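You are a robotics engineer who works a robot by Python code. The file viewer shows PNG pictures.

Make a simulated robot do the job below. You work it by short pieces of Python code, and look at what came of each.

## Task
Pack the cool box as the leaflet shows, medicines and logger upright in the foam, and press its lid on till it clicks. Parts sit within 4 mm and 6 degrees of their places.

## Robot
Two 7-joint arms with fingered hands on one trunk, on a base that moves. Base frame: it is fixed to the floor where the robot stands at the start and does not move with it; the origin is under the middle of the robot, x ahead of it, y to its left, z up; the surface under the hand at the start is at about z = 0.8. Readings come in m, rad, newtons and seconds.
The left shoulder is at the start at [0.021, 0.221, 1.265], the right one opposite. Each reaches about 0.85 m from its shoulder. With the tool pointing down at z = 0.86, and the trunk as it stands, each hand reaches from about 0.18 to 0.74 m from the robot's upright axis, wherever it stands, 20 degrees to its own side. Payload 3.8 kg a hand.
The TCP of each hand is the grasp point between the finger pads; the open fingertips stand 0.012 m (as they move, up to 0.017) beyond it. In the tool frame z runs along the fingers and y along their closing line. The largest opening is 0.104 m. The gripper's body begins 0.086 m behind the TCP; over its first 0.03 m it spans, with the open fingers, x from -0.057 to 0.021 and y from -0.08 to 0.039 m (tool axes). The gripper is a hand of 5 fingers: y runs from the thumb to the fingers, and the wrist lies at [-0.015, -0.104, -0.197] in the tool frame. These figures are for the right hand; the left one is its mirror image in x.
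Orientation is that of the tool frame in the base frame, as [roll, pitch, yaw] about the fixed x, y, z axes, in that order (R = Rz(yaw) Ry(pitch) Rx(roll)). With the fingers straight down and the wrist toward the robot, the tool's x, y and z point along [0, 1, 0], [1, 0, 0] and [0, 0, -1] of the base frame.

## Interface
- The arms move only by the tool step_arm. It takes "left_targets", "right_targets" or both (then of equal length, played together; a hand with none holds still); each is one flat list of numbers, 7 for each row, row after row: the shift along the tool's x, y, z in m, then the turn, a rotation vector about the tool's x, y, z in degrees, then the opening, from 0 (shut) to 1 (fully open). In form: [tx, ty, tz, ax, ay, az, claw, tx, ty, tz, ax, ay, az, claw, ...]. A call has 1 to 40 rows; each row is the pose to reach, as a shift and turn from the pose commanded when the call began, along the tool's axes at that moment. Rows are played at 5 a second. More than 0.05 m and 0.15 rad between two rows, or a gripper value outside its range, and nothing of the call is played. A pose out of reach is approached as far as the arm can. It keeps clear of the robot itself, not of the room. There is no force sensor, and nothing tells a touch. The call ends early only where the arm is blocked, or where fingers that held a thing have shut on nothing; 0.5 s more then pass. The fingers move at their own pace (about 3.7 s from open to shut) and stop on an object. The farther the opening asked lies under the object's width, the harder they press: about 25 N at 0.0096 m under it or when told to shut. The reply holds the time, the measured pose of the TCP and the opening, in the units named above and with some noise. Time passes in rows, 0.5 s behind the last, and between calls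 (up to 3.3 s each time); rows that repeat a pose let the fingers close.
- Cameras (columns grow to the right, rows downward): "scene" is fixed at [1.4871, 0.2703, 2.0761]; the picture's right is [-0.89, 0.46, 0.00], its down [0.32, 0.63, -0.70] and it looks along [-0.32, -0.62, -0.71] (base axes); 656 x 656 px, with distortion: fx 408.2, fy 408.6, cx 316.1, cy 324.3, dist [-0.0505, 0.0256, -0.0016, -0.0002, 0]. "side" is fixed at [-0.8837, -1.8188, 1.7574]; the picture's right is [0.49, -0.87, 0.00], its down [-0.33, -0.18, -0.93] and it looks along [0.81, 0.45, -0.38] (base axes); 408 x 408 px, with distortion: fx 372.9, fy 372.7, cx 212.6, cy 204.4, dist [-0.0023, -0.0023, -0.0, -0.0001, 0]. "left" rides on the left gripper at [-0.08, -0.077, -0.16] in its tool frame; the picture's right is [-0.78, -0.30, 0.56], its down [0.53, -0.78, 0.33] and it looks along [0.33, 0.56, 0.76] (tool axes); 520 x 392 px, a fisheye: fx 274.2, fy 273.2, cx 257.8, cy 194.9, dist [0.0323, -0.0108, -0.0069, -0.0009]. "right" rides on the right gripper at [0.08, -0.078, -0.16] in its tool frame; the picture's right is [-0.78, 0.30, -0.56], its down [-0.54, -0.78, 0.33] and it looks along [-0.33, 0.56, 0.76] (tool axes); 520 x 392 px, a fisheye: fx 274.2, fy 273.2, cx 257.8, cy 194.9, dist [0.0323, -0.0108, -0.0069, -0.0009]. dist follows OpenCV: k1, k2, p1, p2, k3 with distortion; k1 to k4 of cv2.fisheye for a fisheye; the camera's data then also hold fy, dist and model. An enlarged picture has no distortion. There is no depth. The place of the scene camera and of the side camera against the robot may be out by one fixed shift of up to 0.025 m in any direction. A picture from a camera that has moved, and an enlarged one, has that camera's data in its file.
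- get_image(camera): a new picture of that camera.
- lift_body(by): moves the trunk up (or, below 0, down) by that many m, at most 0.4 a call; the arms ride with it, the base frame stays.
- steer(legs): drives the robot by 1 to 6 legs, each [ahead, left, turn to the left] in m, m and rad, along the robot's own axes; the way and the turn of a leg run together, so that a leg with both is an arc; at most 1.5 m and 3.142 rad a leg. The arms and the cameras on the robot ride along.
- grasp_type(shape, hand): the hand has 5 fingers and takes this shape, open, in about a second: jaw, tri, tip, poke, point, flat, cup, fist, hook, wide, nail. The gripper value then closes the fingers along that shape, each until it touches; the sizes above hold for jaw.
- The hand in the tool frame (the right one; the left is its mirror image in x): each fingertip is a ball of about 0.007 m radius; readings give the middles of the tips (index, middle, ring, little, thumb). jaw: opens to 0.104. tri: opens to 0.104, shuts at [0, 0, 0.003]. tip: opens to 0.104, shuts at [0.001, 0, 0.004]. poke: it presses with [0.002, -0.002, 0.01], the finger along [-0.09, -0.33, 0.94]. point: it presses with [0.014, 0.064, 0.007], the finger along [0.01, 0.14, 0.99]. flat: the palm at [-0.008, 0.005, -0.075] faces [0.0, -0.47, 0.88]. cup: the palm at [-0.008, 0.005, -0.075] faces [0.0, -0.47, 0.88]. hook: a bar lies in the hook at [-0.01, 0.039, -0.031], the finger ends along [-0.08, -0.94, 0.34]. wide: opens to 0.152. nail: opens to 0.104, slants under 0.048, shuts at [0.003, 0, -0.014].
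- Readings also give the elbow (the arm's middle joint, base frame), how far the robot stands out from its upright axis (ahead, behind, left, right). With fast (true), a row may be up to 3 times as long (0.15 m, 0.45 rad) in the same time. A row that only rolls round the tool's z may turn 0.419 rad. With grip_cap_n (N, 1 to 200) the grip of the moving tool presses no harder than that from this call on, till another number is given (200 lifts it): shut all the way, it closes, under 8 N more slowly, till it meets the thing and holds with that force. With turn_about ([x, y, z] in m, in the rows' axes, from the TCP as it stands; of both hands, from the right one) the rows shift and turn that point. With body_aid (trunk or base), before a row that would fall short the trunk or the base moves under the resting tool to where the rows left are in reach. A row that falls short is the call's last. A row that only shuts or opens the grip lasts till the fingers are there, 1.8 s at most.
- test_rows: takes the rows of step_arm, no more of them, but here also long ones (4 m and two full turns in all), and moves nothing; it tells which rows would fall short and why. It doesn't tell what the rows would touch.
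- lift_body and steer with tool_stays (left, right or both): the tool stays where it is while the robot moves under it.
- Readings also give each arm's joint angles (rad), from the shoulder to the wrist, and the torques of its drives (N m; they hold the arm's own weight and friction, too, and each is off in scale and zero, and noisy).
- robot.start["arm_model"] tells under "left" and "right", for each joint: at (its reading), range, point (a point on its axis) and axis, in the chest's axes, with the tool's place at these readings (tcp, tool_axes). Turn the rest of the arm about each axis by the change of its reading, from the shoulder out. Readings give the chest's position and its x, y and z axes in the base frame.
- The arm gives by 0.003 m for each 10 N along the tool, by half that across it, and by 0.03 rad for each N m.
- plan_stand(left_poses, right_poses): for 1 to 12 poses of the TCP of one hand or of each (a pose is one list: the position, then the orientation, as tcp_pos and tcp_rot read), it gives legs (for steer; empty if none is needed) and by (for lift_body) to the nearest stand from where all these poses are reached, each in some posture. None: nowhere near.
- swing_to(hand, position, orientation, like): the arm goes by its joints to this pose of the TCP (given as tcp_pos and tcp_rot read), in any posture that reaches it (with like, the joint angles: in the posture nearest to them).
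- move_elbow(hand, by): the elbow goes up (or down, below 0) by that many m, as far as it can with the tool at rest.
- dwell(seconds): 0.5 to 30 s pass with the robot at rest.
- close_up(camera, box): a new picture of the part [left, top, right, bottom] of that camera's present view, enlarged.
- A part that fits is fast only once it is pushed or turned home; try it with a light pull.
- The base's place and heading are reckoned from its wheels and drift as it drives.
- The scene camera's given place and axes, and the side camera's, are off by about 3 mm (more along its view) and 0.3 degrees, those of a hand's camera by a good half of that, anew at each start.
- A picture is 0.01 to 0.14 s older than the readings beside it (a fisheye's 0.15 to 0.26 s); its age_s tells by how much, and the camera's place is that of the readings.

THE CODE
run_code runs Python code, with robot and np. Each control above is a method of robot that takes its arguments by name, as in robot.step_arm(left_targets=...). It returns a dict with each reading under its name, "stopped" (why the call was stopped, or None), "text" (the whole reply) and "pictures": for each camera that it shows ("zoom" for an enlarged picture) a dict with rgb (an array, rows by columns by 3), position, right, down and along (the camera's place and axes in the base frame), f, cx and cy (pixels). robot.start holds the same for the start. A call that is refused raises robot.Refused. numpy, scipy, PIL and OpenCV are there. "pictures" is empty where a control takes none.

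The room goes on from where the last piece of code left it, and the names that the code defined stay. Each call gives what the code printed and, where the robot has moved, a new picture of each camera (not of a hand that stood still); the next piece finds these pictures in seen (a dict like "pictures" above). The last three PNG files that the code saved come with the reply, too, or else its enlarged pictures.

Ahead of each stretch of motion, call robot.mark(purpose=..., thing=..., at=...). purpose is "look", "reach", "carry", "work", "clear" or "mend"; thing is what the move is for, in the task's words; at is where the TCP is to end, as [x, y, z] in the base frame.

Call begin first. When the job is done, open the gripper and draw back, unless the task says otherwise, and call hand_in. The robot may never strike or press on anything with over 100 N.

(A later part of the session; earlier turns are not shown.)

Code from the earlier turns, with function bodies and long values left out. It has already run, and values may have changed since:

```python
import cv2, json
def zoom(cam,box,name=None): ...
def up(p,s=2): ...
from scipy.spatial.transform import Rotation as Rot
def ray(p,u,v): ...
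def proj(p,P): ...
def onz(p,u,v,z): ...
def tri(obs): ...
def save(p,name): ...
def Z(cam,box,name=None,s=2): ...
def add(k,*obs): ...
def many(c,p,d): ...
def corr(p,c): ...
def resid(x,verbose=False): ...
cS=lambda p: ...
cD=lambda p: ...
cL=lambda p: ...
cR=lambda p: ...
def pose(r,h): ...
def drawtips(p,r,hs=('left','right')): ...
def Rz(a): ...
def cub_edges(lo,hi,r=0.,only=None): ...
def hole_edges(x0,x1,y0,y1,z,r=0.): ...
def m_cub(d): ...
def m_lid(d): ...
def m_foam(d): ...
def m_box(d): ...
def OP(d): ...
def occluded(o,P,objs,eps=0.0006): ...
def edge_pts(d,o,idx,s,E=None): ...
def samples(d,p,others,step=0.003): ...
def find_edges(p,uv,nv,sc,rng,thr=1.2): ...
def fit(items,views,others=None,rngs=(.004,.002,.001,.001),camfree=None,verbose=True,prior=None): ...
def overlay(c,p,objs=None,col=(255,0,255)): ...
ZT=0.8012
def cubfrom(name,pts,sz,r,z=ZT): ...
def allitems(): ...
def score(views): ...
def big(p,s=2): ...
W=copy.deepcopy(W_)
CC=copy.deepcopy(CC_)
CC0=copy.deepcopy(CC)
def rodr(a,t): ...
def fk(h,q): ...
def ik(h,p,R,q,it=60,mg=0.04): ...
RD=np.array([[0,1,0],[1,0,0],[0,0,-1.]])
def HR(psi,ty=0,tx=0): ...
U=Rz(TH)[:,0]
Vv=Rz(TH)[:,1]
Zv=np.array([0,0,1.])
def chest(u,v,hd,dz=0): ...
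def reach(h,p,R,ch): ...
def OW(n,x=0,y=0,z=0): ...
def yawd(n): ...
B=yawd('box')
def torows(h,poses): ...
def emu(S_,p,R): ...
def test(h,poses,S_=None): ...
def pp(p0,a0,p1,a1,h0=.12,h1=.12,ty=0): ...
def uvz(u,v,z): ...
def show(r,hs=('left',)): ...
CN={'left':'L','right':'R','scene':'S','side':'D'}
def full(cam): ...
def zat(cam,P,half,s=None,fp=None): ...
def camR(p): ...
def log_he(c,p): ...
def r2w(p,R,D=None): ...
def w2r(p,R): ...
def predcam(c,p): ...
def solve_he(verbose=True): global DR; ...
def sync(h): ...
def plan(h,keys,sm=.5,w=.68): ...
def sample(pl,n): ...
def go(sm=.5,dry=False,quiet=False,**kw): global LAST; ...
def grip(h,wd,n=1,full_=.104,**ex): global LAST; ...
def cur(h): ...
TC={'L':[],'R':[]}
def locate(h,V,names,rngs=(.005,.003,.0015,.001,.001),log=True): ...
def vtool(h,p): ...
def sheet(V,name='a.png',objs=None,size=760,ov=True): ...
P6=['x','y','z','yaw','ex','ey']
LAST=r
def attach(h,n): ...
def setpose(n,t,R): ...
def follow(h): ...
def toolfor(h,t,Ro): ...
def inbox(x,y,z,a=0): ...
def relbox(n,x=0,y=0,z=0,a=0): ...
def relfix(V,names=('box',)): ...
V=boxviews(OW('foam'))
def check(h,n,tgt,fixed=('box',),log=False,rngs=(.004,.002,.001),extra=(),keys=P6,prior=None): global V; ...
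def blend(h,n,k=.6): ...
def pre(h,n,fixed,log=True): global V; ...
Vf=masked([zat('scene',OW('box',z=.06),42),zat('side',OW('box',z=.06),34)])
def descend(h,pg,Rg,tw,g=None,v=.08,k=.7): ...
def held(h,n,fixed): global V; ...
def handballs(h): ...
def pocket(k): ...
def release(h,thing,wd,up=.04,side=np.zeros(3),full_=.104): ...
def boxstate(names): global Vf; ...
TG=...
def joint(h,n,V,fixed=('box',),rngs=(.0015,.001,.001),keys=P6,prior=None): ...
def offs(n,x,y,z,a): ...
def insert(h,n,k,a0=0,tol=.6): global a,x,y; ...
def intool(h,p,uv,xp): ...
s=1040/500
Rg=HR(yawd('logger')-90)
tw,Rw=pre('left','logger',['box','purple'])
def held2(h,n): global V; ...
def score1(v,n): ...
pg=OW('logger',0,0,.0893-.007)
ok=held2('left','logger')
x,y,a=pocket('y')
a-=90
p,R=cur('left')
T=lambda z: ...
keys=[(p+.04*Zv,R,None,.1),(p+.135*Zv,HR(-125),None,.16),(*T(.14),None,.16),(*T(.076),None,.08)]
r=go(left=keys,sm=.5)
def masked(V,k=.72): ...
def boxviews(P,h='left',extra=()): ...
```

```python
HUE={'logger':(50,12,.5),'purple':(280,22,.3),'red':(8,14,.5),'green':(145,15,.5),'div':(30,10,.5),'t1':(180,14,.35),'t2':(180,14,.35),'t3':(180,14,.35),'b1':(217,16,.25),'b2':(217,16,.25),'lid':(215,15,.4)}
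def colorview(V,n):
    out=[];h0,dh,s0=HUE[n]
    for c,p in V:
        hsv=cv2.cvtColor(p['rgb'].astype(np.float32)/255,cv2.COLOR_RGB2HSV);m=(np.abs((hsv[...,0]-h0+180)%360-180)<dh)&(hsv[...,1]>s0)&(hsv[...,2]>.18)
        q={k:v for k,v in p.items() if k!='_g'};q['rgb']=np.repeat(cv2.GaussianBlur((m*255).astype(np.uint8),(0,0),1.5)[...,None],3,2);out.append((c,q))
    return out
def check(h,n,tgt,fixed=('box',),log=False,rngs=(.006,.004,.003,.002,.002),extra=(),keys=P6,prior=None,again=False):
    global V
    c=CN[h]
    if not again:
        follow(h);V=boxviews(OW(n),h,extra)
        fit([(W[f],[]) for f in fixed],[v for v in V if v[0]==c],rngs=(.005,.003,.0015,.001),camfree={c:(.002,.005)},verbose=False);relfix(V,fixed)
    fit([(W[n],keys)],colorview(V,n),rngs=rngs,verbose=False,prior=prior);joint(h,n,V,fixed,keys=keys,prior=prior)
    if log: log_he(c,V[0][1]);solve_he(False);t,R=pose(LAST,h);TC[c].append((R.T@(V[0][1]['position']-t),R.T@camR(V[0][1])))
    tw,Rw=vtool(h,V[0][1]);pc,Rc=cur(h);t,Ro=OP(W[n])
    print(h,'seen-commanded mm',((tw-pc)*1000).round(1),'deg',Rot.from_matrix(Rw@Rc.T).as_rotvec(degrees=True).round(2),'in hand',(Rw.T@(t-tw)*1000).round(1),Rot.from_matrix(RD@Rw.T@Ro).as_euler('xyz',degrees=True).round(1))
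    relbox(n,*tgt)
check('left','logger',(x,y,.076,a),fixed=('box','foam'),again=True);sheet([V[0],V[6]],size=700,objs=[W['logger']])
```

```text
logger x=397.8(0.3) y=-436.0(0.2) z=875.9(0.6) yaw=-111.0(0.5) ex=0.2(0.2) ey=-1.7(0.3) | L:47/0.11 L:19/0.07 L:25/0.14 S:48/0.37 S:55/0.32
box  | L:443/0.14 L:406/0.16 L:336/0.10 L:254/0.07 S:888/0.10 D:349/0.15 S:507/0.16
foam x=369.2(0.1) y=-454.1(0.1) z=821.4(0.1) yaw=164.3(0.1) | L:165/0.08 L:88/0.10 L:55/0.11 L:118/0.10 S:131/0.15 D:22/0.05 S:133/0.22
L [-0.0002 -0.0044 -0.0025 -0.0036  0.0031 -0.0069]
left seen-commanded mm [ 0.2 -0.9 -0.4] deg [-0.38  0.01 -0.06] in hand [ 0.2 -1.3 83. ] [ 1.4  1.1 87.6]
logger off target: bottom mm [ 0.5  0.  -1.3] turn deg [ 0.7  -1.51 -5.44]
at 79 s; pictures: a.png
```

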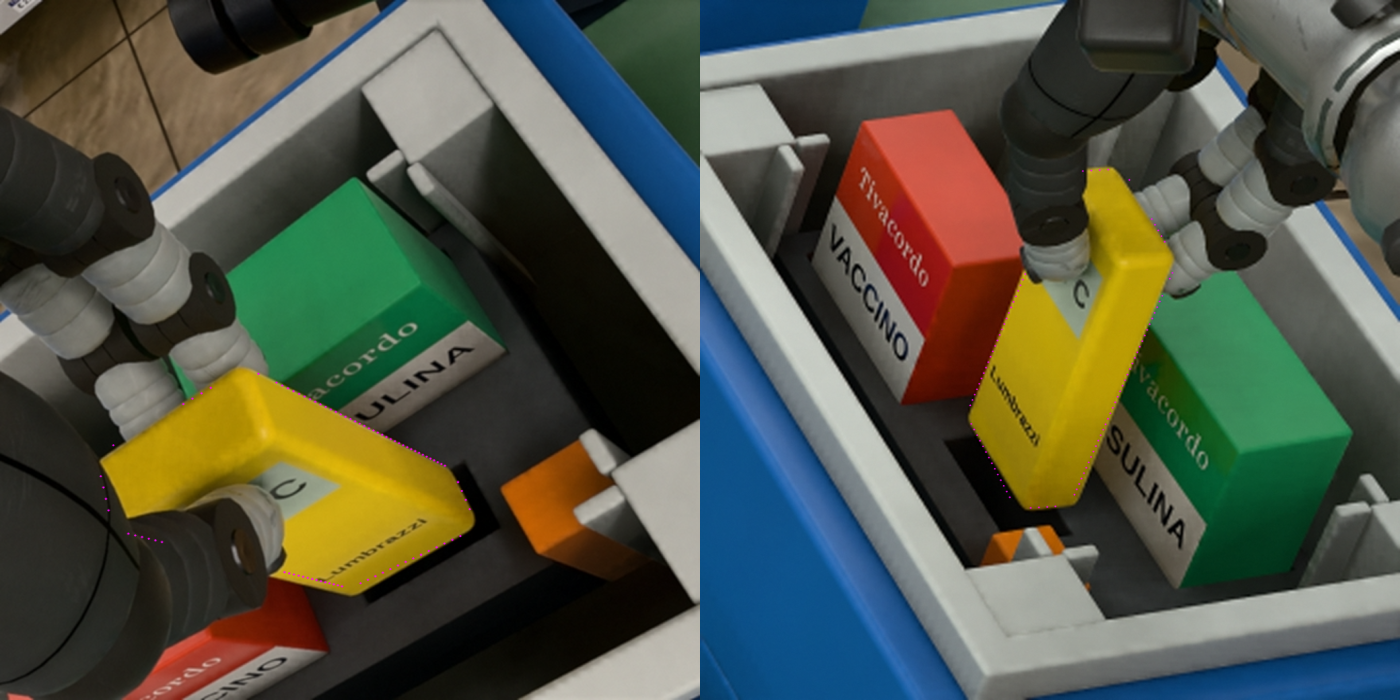

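```python
ims=[]
for vs in (V[:4],[V[4],V[6]]):
    setpose('logger',*inbox(x,y,.076,a))
    fit([(W['logger'],P6)],colorview(vs,'logger'),rngs=(.006,.004,.003,.002,.001),verbose=False,prior={'z':.001});fit([(W['logger'],P6)],vs,rngs=(.001,.001),prior={'z':.001});relbox('logger',x,y,.076,a)
    ims.append(cv2.resize(overlay(*vs[0 if len(vs)>2 else 1],[W['logger']]),(700,700)))
save(np.hstack(ims),'a.png');print([p['age_s'] for c,p in V],W['logger'])
```

```text
logger x=399.3(0.3) y=-436.1(0.2) z=877.8(0.8) yaw=-106.6(0.6) ex=-0.0(0.2) ey=-1.8(0.3) | L:56/0.03 L:19/0.02 L:33/0.02
logger off target: bottom mm [2.  0.4 0.6] turn deg [ 0.5  -1.77 -1.12]
logger x=398.5(0.9) y=-433.9(0.6) z=877.2(1.0) yaw=-108.0(0.5) ex=1.7(0.3) ey=-1.1(0.3) | S:61/0.14 S:61/0.13
logger off target: bottom mm [0.7 2.3 0. ] turn deg [ 1.99 -0.56 -2.52]
[0.168, 0.168, 0.168, 0.168, 0.039, 0.043, 0.039] {'name': 'logger', 'm': <function m_cub at 0x7f395b596520>, 'x': np.float64(0.3985457084586456), 'y': np.float64(-0.4339389589292711), 'z': np.float64(0.8772307015409894), 'yaw': np.float64(-1.8854571318521005), 'ex': np.float64(0.03047097945940404), 'ey': np.float64(-0.019338132752345347), 'sx': np.float64(0.03563576090121904), 'sy': np.float64(0.015921794637982874), 'sz': np.float64(0.08927109788843883), 'r': 0.0025}
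at 79 s; pictures: a.png
```

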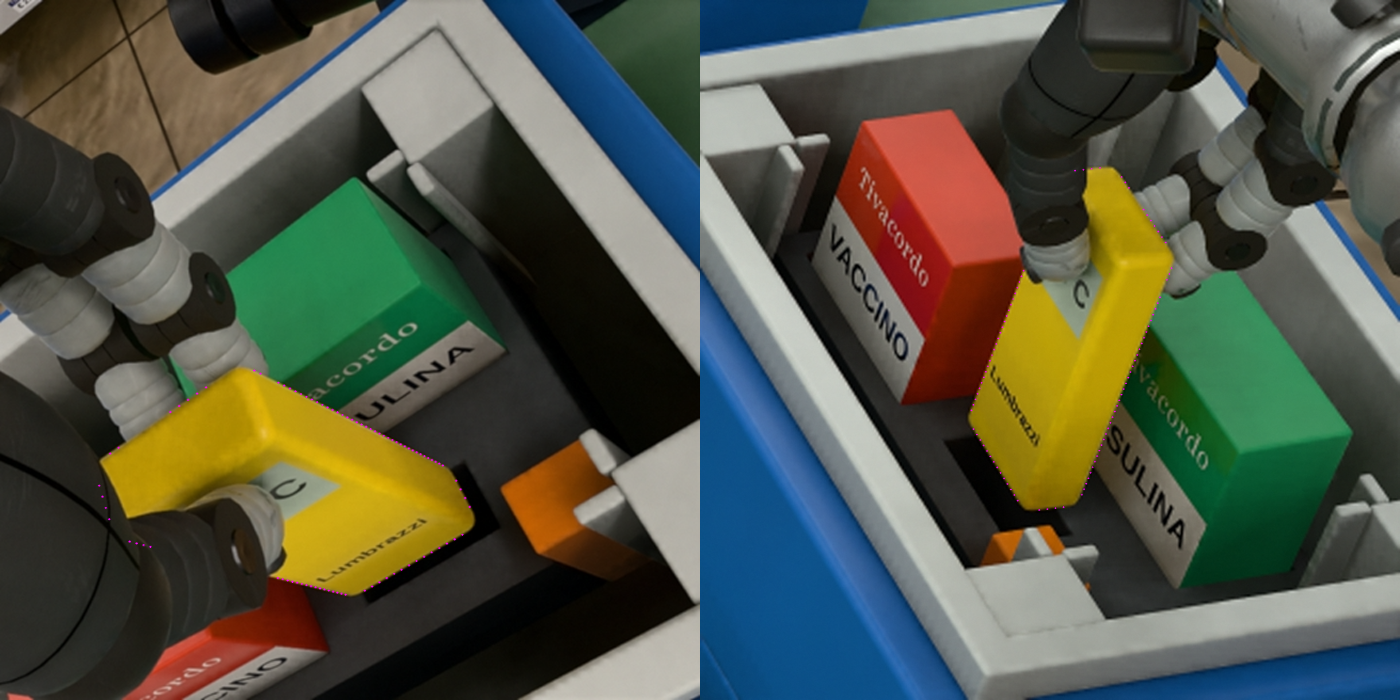

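```python
def each(n,tgt,groups_=None,prior={'z':.001}):
    t0,R0=OP(W[n]);out=[]
    for cs in (groups_ or ('L','SD')):
        vs=[v for v in V if v[0] in cs];setpose(n,t0,R0)
        try:
            fit([(W[n],P6)],colorview(vs,n),rngs=(.004,.003,.002,.001),verbose=False,prior=prior);fit([(W[n],P6)],vs,rngs=(.001,.001),prior=prior,verbose=False)
        except Exception as e: print(cs,'no fit');continue
        print(cs,end=' ');relbox(n,*tgt);out.append(OP(W[n]))
    setpose(n,np.mean([o[0] for o in out],0),Rot.from_matrix([o[1] for o in out]).mean().as_matrix())
each('logger',(x,y,.076,a));attach('left','logger');x,y,a=pocket('y');a-=90
r=go(left=[(*T(.068),None,.02),(*T(.059),None,.02)],sm=.25)
check('left','logger',(x,y,.059,a),fixed=('box','foam'));each('logger',(x,y,.059,a));sheet([V[0],V[6]],size=600,objs=[W['logger']])
```

```text
L logger off target: bottom mm [2.  0.4 0.6] turn deg [ 0.5  -1.76 -1.13]
SD logger off target: bottom mm [0.7 2.3 0.1] turn deg [ 1.98 -0.55 -2.52]
t 80.1 stopped None
left pos [ 0.3974 -0.4314  0.9418] err mm [ 0.4 -0.7 -0.2] rot err deg [-0.02 -0.21 -0.18] w 0.0143
  q [1.667, 0.354, -1.768, 1.503, 2.26, -1.45, -1.763] tau [17.68, 2.42, 6.32, 0.13, 0.74, -0.11, 0.13]
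  tips [[-8.7, 13.4, 3.1], [9.0, 11.8, 4.2], [24.5, -3.9, -65.0], [36.6, -5.0, -71.3], [0.0, -14.9, 3.5]]
  elbow [[0.5354, -0.1486, 1.1999]] chest z 1.2057
S shift mm [ 0.03 -0.1   0.1 ]; D shift mm [-0.18 -0.26 -0.02]; 
logger x=395.6(1.0) y=-436.3(0.5) z=858.9(1.1) yaw=-105.6(0.6) ex=0.6(0.6) ey=-0.5(1.1) | L:41/0.04 L:12/0.01 L:17/0.65 S:45/0.20 S:45/0.11
box  | L:404/0.14 L:383/0.15 L:295/0.09 L:238/0.07 S:815/0.10 D:350/0.15 S:433/0.15
foam x=369.1(0.1) y=-454.2(0.1) z=821.4(0.1) yaw=164.3(0.1) | L:171/0.09 L:77/0.10 L:47/0.09 L:112/0.09 S:132/0.14 D:22/0.05 S:132/0.19
L [ 0.0011 -0.0038 -0.0025 -0.0048  0.0023 -0.0085]
left seen-commanded mm [ 0.9 -0.9  0.1] deg [-0.13 -0.12 -0.26] in hand [ 0.2 -0.1 83.3] [ 1.3  2.  91.5]
logger off target: bottom mm [-1.3 -0.7 -1.3] turn deg [ 0.67 -0.3   0.09]
L logger off target: bottom mm [ 1.6  1.6 -1.2] turn deg [ 1.45 -1.33 -0.94]
SD logger off target: bottom mm [-3.5 -3.  -1.3] turn deg [-0.84  1.24  0.3 ]
at 80 s; pictures: scene, left, side, a.png
```

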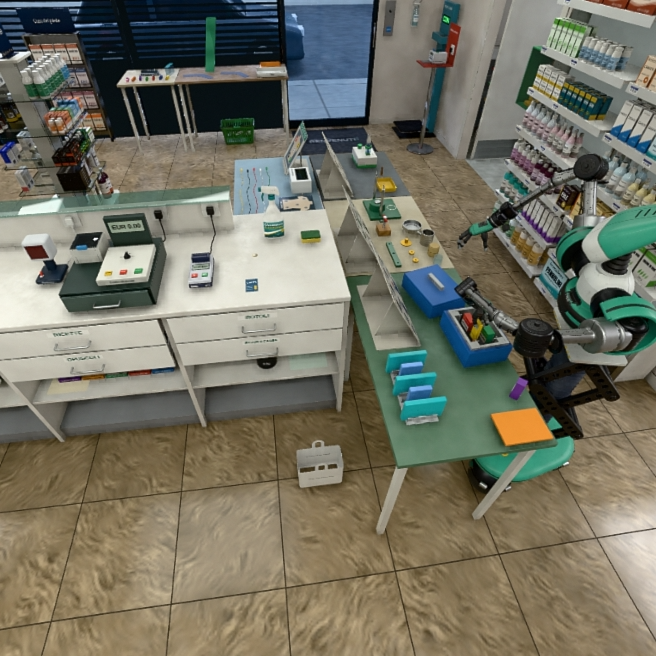

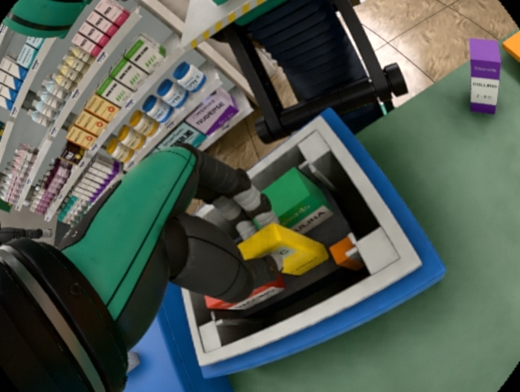

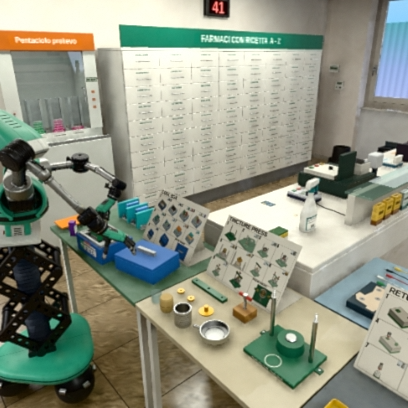

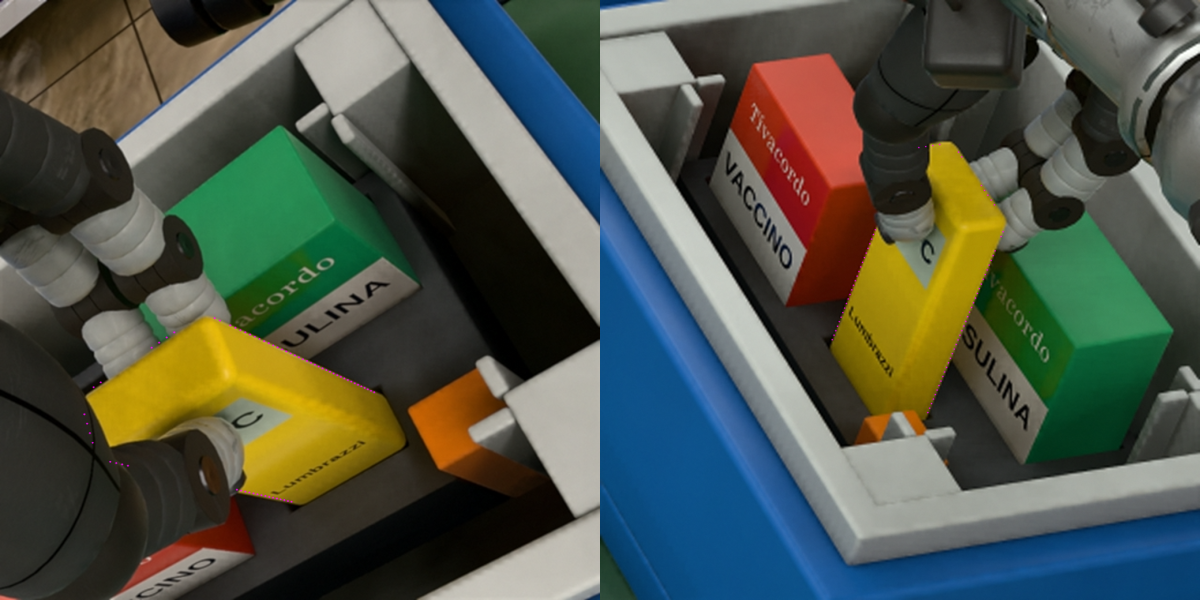

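```python
r=go(left=[(*T(.034),None,.05),(*T(.029),None,.03)],sm=.25)
release('left','logger',.021,up=.035)
setpose('logger',*inbox(x,y,.024,a))
pg=OW('purple',0,0,.0869-.008);Rg=HR(yawd('purple')-180);p,R=cur('left')
robot.mark(purpose='reach',thing='purple medicine carton',at=pg.tolist())
keys=[(p+.015*Zv+.04*Vv,HR(B-174),.028/.104,.16),(pg+.07*Zv-.02*Vv,Rg,.052/.104,.16),(pg+.04*Zv,Rg,.056/.104,.1)]
r=go(left=keys,sm=.6)
tw,Rw=pre('left','purple',['box','div'])
FREE={};boxstate(['green','red','logger']);sheet([V[0],Vf[0]],size=600)
```

```text
t 81.4 stopped None
left pos [ 0.3967 -0.4312  0.9161] err mm [-0.4 -0.4  4.1] rot err deg [-0.09  0.17 -0.24] w 0.0129
  q [1.613, 0.346, -1.777, 1.475, 2.225, -1.428, -1.792] tau [13.58, 1.07, 3.08, 0.22, -0.36, 0.05, 0.1]
  tips [[-8.7, 13.4, 3.1], [8.5, 11.5, 3.1], [24.5, -3.9, -65.0], [36.6, -5.0, -71.3], [-1.1, -15.5, 2.3]]
  elbow [[0.5337, -0.1552, 1.1831]] chest z 1.2056
opened to 0.021
t 87.2 stopped None
left pos [ 0.411  -0.162   0.9199] err mm [0.5 1.8 0.1] rot err deg [-0.15 -0.07 -0.23] w 0.0536
  q [1.728, 1.628, -1.965, 2.429, 1.972, -1.178, -1.4] tau [6.35, 0.48, 4.66, 1.19, 0.67, 0.18, 0.05]
  tips [[-9.0, 34.0, 3.1], [8.5, 34.6, 4.0], [25.1, -6.6, -55.6], [36.9, -8.0, -61.9], [-0.4, -34.8, 2.7]]
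  elbow [[0.4475, 0.1841, 1.1895]] chest z 1.2044
purple  | L:133/0.04
box  | 
div  | L:10/0.02
L [ 0.0031 -0.0051 -0.0012 -0.005  -0.0021 -0.0068]
left seen-commanded mm [-0.1 -0.5  0.7] deg [-0.45 -0.02 -0.31]
S shift mm [-0.06 -0.06  0.12]; D shift mm [-0.07 -0.25  0.07]; 
green off target: bottom mm [-0.3  1.1  0. ] turn deg [ 0.    0.   -0.05]
red off target: bottom mm [-1.   1.3  0. ] turn deg [ 0.    0.   -0.95]
logger off target: bottom mm [-1.6  0.3  0. ] turn deg [ 0.    0.   -0.26]
at 87 s; pictures: scene, left, side, a.png
```

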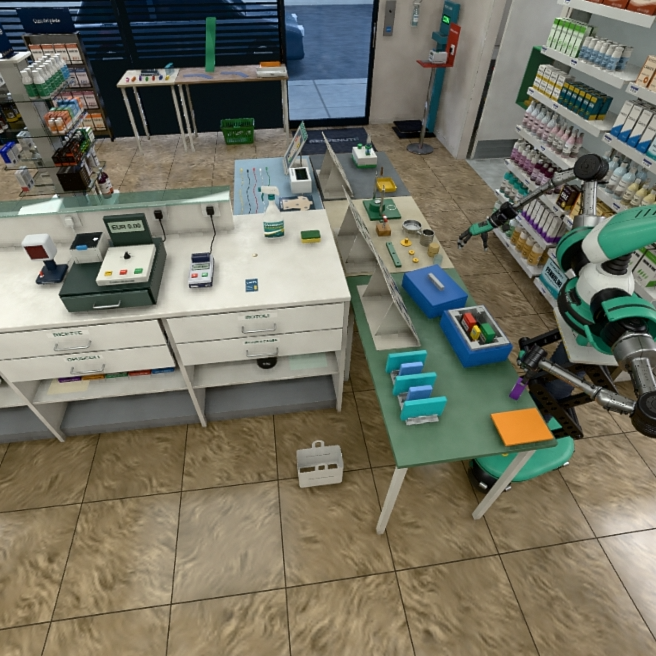

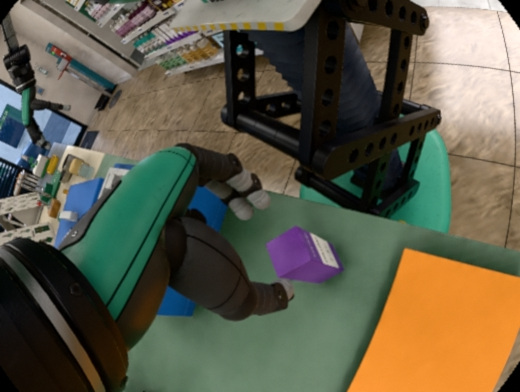

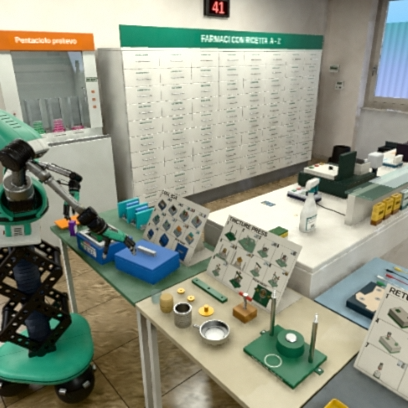

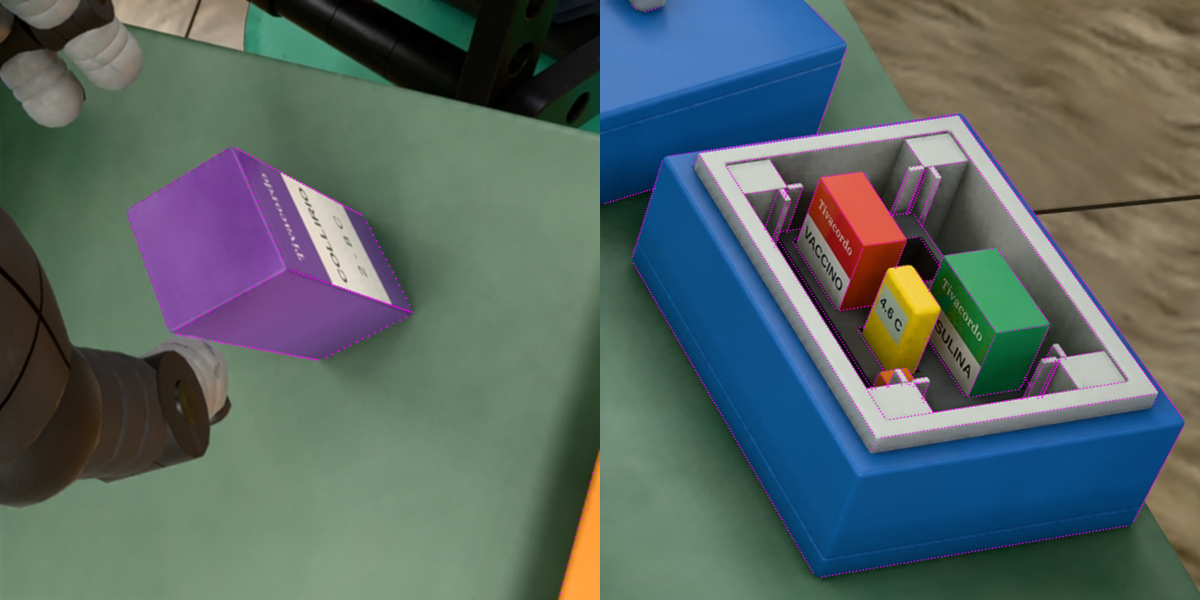

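```python
descend('left',pg,Rg,tw,.046/.104)
r=grip('left',.024,2,grip_cap_n=5)
ok=held2('left','purple')
assert ok and .027<r['left_grip_width']<.034
x,y,a=pocket('p');a+=90;p,R=cur('left');T=lambda z:toolfor('left',*inbox(x,y,z,a))
robot.mark(purpose='carry',thing='purple medicine carton',at=T(.024)[0].tolist())
keys=[(p+.04*Zv,R,None,.1),(p+.145*Zv+.02*U-.03*Vv,HR(-153),None,.16),(uvz(.49,-.24,1.03),HR(-130),None,.18),(*T(.145),None,.16),(*T(.076),None,.08)]
r=go(left=keys,sm=.45)
FREE={'foam':['x','y','z','yaw']}
check('left','purple',(x,y,.076,a),fixed=('box','foam'),log=True);sheet([V[0],V[6]],size=600,objs=[W['purple'],W['foam']])
```

```text
t 90.2 stopped None
left pos [ 0.4112 -0.162   0.8795] err mm [0.6 1.5 0.2] rot err deg [-0.16 -0.07 -0.23] w 0.0264
  q [1.641, 1.573, -2.021, 2.37, 1.906, -1.073, -1.454] tau [7.35, 2.14, 4.46, 1.6, 0.55, 0.13, 0.12]
  tips [[-8.5, 19.7, 3.9], [7.8, 20.0, 4.3], [25.6, -7.7, -60.0], [36.1, -7.9, -65.0], [-0.2, -22.6, 2.7]]
purple x=412.5(0.2) y=-166.7(0.1) yaw=27.3(0.2) | D:94/0.15 S:104/0.13
moved mm [0.8 0.2 0. ]
edge share 0.9038461538461539
Traceback (most recent call last):
  File "code45", line 5, in <module>
    assert ok and .027<r['left_grip_width']<.034
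           ^^^^^^^^^^^^^^^^^^^^^^^^^^^^^^^^^^^^^
AssertionError
at 90 s; pictures: scene, left, side, 398_zoom.png, 400_zoom.png, 402_zoom.png
```

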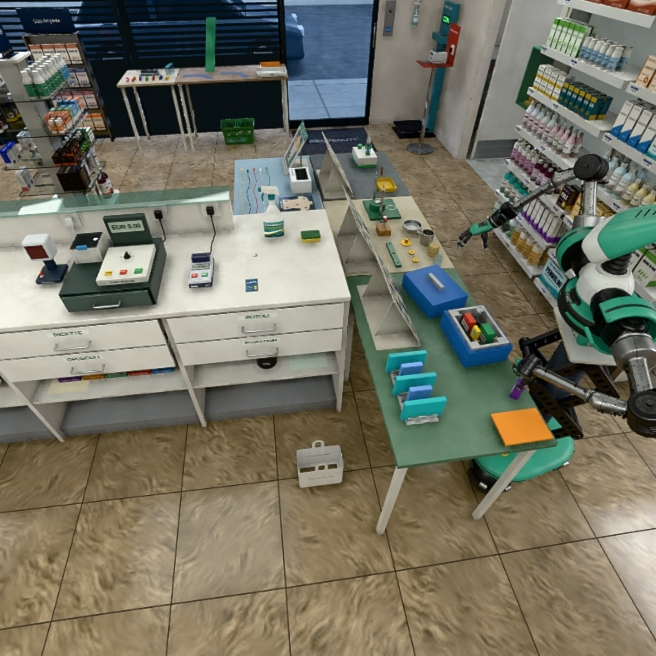

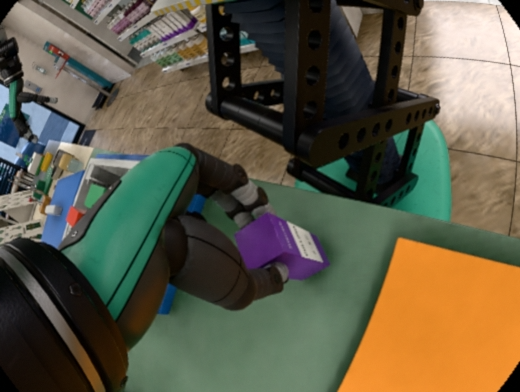

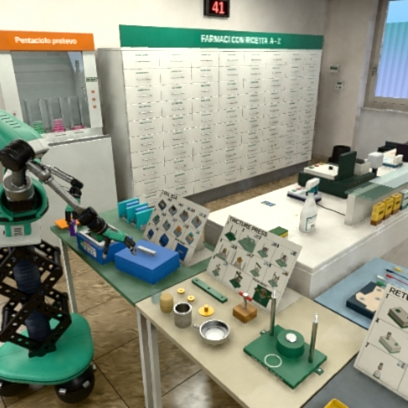

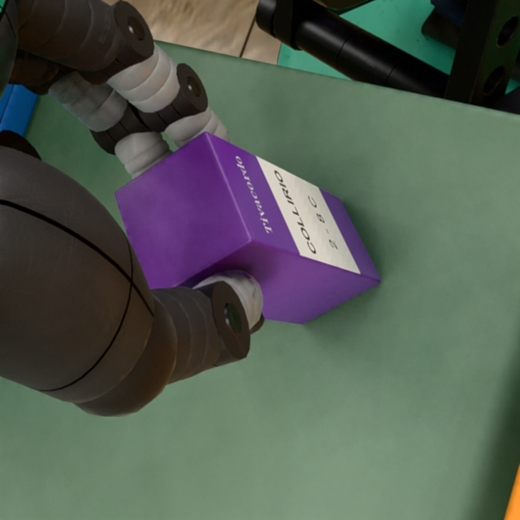

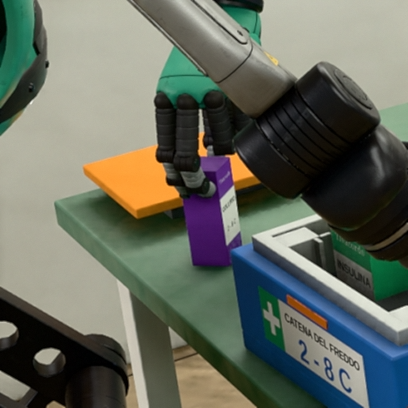

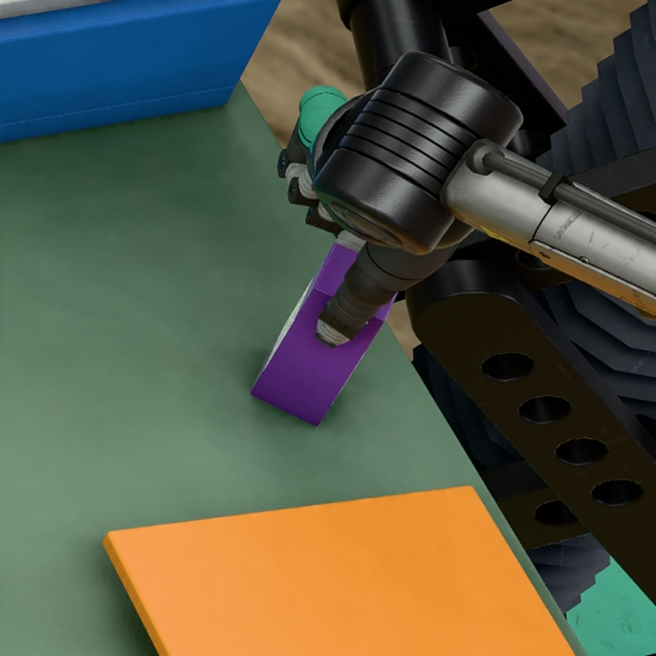

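```python
x,y,a=pocket('p');a+=90;p,R=cur('left');T=lambda z:toolfor('left',*inbox(x,y,z,a))
robot.mark(purpose='carry',thing='purple medicine carton',at=T(.024)[0].tolist())
keys=[(p+.04*Zv,R,None,.1),(p+.145*Zv+.02*U-.03*Vv,HR(-153),None,.16),(uvz(.49,-.24,1.03),HR(-130),None,.18),(*T(.145),None,.16),(*T(.076),None,.08)]
r=go(left=keys,sm=.45)
FREE={'foam':['x','y','z','yaw']}
check('left','purple',(x,y,.076,a),fixed=('box','foam'),log=True);x,y,a=pocket('p');a+=90;relbox('purple',x,y,.076,a);sheet([V[0],V[6]],size=600,objs=[W['purple'],W['foam']])
```

```text
t 94.9 stopped None
left pos [ 0.3404 -0.4814  0.954 ] err mm [ 1.2  0.4 -1.6] rot err deg [ 0.11  0.05 -0.11] w 0.0265
  q [2.007, 0.415, -2.042, 2.075, 1.319, -0.56, 0.621] tau [14.92, 2.96, 6.38, -2.03, -0.31, 0.71, 0.14]
  tips [[-8.5, 19.7, 3.9], [7.8, 20.0, 4.3], [25.4, -6.2, -63.2], [36.9, -6.4, -69.0], [-0.2, -22.6, 2.7]]
  elbow [[0.5351, -0.1237, 1.286]] chest z 1.2047
S shift mm [ 0.06 -0.03  0.16]; D shift mm [-0.16 -0.22 -0.02]; 
purple x=338.5(0.1) y=-485.1(0.1) z=876.9(0.1) yaw=73.8(0.2) ex=-1.4(0.1) ey=0.2(0.1) | L:116/0.07 L:39/0.03 L:72/0.04 S:93/0.16 S:96/0.12
box  | L:334/0.09 L:259/0.10 L:457/0.09 L:166/0.16 S:917/0.08 D:353/0.16 S:334/0.17
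foam x=367.9(0.1) y=-453.7(0.1) z=821.3(0.1) yaw=164.5(0.1) | L:95/0.08 L:47/0.13 L:120/0.07 L:103/0.13 S:132/0.18 D:22/0.67 S:81/0.21
L [ 0.0004 -0.0022 -0.0015 -0.0023 -0.0047 -0.006 ]
left seen-commanded mm [ 0.6  0.1 -0.7] deg [-0.02 -0.09 -0.14] in hand [-0.3  0.7 78.1] [ -0.1   1.4 179.9]
purple off target: bottom mm [-0.1 -1.1 -0.3] turn deg [-1.37 -0.22 -0.44]
purple off target: bottom mm [ 1.1 -1.2 -0.3] turn deg [-1.37 -0.22 -0.65]
at 95 s; pictures: scene, left, side, a.png
```

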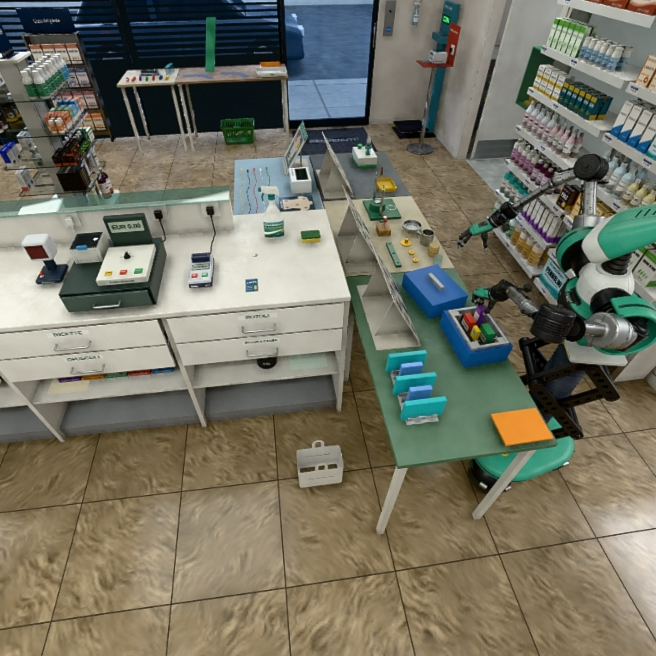

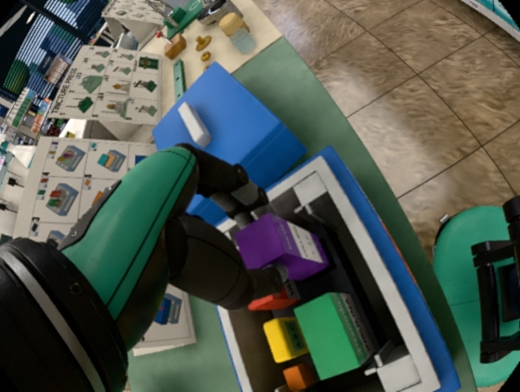

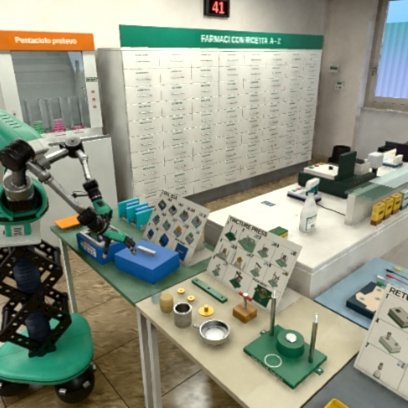

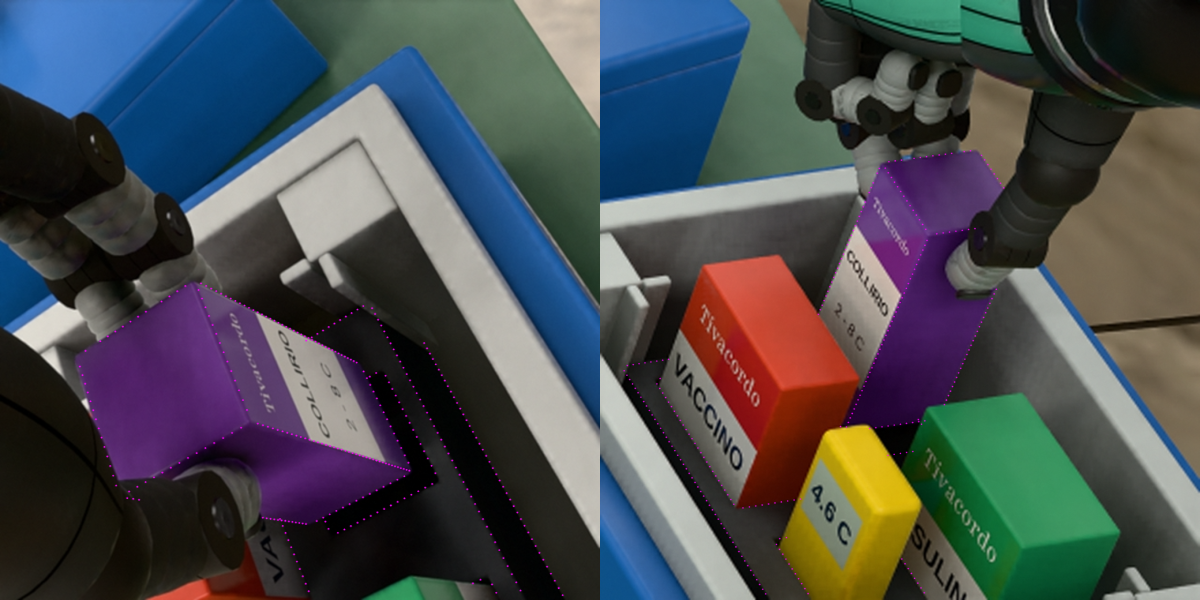

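```python
attach('left','purple')
go(left=[(*T(.0675),None,.03)],sm=.25,quiet=True)
check('left','purple',(x,y,.0675,a),fixed=('box','foam'));e=offs('purple',x,y,.0675,a);print(e)
if e.max()<1.6:
    blend('left','purple',.7)
    go(left=([(*T(.066),None,.008)] if e.max()>.6 else [])+[(*T(.057),None,.025)],sm=.25)
    check('left','purple',(x,y,.057,a),fixed=('box','foam'));dz=W['purple']['z']-ZT-.057
    if abs(dz)<.0025 and np.hypot(W['purple']['ex'],W['purple']['ey'])<.035:
        r=go(left=[(*T(.033),None,.06),(*T(.028),None,.03)],sm=.25)
        check('left','purple',(x,y,.028,a),fixed=('box','foam'),keys=['x','y','z','yaw'])
sheet([V[0],V[6]],size=500,objs=[W['purple']])
```

```text
S shift mm [ 0.06 -0.01  0.16]; D shift mm [-0.18 -0.24 -0.04]; 
purple x=337.5(0.1) y=-483.7(0.1) z=870.2(0.2) yaw=75.9(0.2) ex=0.5(0.1) ey=-0.5(0.1) | L:118/0.07 L:39/0.04 L:73/0.07 S:88/0.21 S:87/0.19
box  | L:316/0.09 L:250/0.06 L:462/0.07 L:152/0.16 S:918/0.09 D:346/0.15 S:348/0.16
foam x=367.9(0.1) y=-453.6(0.1) z=821.4(0.1) yaw=164.5(0.1) | L:92/0.07 L:48/0.10 L:116/0.05 L:102/0.10 S:131/0.17 D:24/0.65 S:85/0.19
L [ 0.     -0.0022 -0.001  -0.0031 -0.0047 -0.0072]
left seen-commanded mm [ 0.  -0.5  0.8] deg [-0.38 -0.31 -0.26] in hand [-0.7 -0.4 78.1] [  -0.1    0.5 -178.5]
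purple off target: bottom mm [-0.3 -0.   1.5] turn deg [ 0.63 -0.33  1.45]
[0.7142 0.4373]
t 97.4 stopped None
left pos [ 0.339  -0.4826  0.9355] err mm [ 0.1 -0.7 -0.4] rot err deg [-0.12  0.13 -0.08] w 0.0272
  q [1.963, 0.394, -2.058, 2.049, 1.281, -0.55, 0.628] tau [15.91, 2.86, 6.57, -1.22, -0.17, 0.66, 0.09]
  tips [[-8.5, 19.7, 3.9], [7.8, 20.0, 4.3], [25.2, -5.0, -63.5], [36.9, -6.4, -69.0], [0.0, -23.8, 3.2]]
  elbow [[0.5314, -0.1298, 1.2726]] chest z 1.2047
S shift mm [ 0.21 -0.04  0.04]; D shift mm [-0.18 -0.25 -0.05]; 
purple x=337.9(0.2) y=-483.8(0.2) z=858.2(0.2) yaw=73.7(0.2) ex=-0.2(0.2) ey=0.2(0.1) | L:91/0.07 L:26/0.03 L:49/0.08 S:75/0.15 S:76/0.19
box  | L:316/0.08 L:223/0.10 L:430/0.10 L:111/0.14 S:899/0.13 D:347/0.15 S:388/0.13
foam x=368.0(0.1) y=-453.5(0.1) z=821.4(0.1) yaw=164.5(0.1) | L:89/0.05 L:45/0.07 L:100/0.05 L:104/0.08 S:134/0.16 D:22/0.74 S:98/0.16
L [ 0.0006 -0.0012 -0.0021 -0.0022 -0.0065 -0.0058]
left seen-commanded mm [ 0.2 -0.4 -0.9] deg [-0.27 -0.09 -0.05] in hand [-0.3 -0.1 76.8] [  -0.1    0.9 -179.9]
purple off target: bottom mm [ 0.1 -0.1 -0. ] turn deg [-0.25  0.18 -0.81]
t 98.8 stopped None
left pos [ 0.3391 -0.4819  0.906 ] err mm [ 0.2 -0.  -0.9] rot err deg [-0.15  0.02 -0.08] w 0.0272
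  q [1.904, 0.375, -2.098, 2.023, 1.168, -0.52, 0.688] tau [16.64, 2.52, 6.51, -1.18, -0.05, 0.67, 0.05]
  tips [[-8.5, 19.7, 3.9], [7.8, 20.0, 4.3], [25.2, -5.0, -63.5], [36.9, -6.4, -69.0], [0.0, -23.8, 3.2]]
  elbow [[0.5337, -0.1385, 1.2565]] chest z 1.2055
S shift mm [ 0.29 -0.04  0.07]; D shift mm [-0.21 -0.23 -0.05]; 
purple x=339.1(0.1) y=-483.1(0.1) z=829.0(0.2) yaw=74.6(0.4) | L:67/0.25 L:9/0.17 L:36/0.25 S:40/0.22 S:41/0.21
box  | L:285/0.07 L:175/0.08 L:348/0.13 L:61/0.17 S:844/0.13 D:350/0.15 S:444/0.16
foam x=368.0(0.1) y=-453.5(0.1) z=821.5(0.1) yaw=164.5(0.1) | L:80/0.09 L:48/0.06 L:85/0.08 L:92/0.11 S:128/0.17 D:23/0.76 S:133/0.18
L [ 0.0004 -0.0022 -0.0019  0.0003 -0.0082 -0.0071]
left seen-commanded mm [ 1.3  0.2 -0.4] deg [-0.29 -0.09 -0.03] in hand [-0.2 -0.3 77.5] [  -0.3    0.7 -179. ]
purple off target: bottom mm [ 1.1  0.9 -0.2] turn deg [0.   0.   0.12]
at 99 s; pictures: scene, left, side, a.png
```

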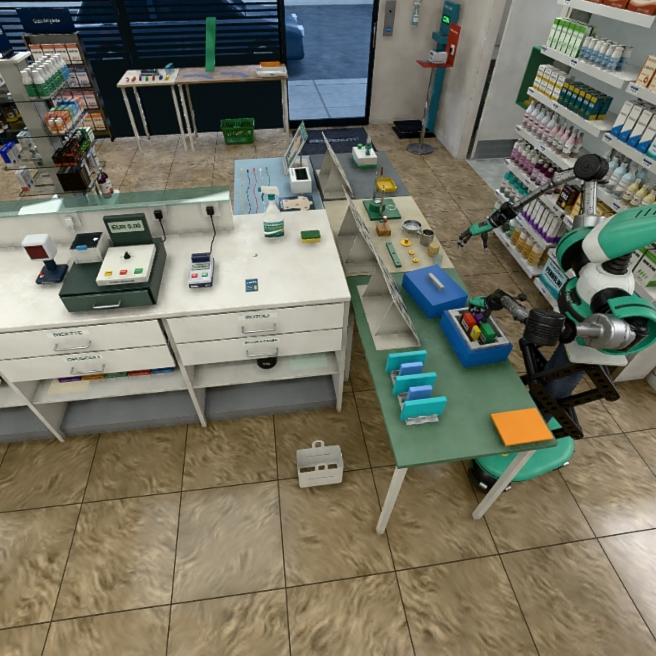

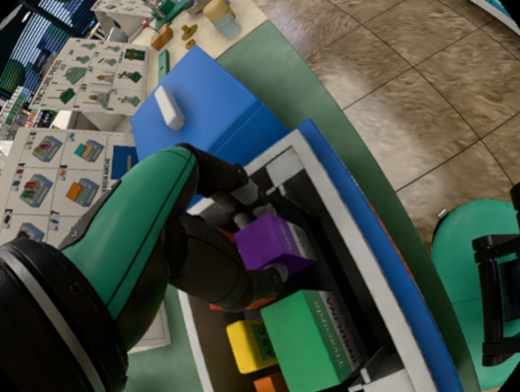

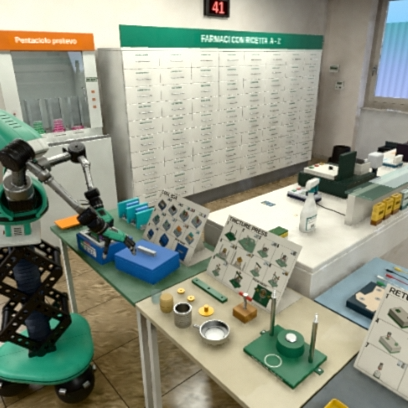

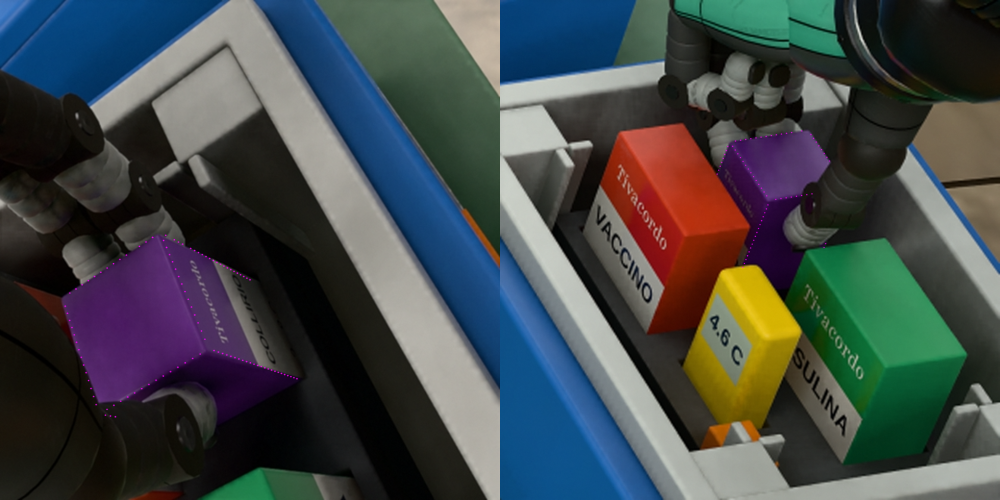

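```python
release('left','purple medicine carton',.036,up=.04)
setpose('purple',*inbox(x,y,.024,a))
pg=OW('t3',0,0,.1005-.009);Rg=HR(yawd('t3')-90);p,R=cur('left')
robot.mark(purpose='reach',thing='long cool pack',at=pg.tolist())
keys=[(p+.02*Zv+.04*U,R,None,.16),(pg+.065*Zv-.02*U,Rg,.038/.104,.19),(pg+.035*Zv,Rg,None,.1)]
r=go(left=keys,sm=.6)
tw,Rw=pre('left','t3',['box','lid','b2','t2'])
FREE={};boxstate(['green','red','logger','purple']);sheet([V[0],Vf[0]],size=600)
```

```text
opened to 0.0349
t 104.6 stopped None
left pos [ 0.7172 -0.4577  0.9303] err mm [ 0.1 -1.3 -1.4] rot err deg [0.1  0.05 0.23] w 0.0353
  q [1.569, 0.454, -1.667, 0.733, 2.211, -1.105, -1.164] tau [21.65, 2.53, 5.12, -0.31, 0.51, 0.4, 0.08]
  tips [[-9.0, 25.6, 4.0], [9.0, 24.9, 3.7], [25.2, -8.1, -55.5], [37.2, -7.8, -61.7], [0.3, -26.7, 3.1]]
  elbow [[0.5435, -0.1239, 1.177]] chest z 1.2065
t3  | L:113/0.16 L:38/0.75 L:16/0.72
box  | L:590/0.14
lid  | L:147/0.10
b2  | L:102/0.05 L:108/0.03 L:97/0.03
t2  | L:56/0.10 L:95/0.07
L [-0.0006 -0.0047  0.0005  0.0017 -0.0033 -0.0077]
left seen-commanded mm [-1.  -0.9  0.3] deg [0.18 0.16 0.23]
S shift mm [-0.11 -0.09  0.08]; D shift mm [-0.06 -0.26  0.07]; 
green off target: bottom mm [-0.4  0.9  0. ] turn deg [0.   0.   0.14]
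red off target: bottom mm [-1.   1.3  0.1] turn deg [ 0.    0.   -0.96]
logger off target: bottom mm [-1.6  0.3 -0. ] turn deg [ 0.    0.   -0.36]
purple off target: bottom mm [-1.6  1.1  0. ] turn deg [ 0.    0.   -0.71]
at 105 s; pictures: scene, left, side, a.png
```

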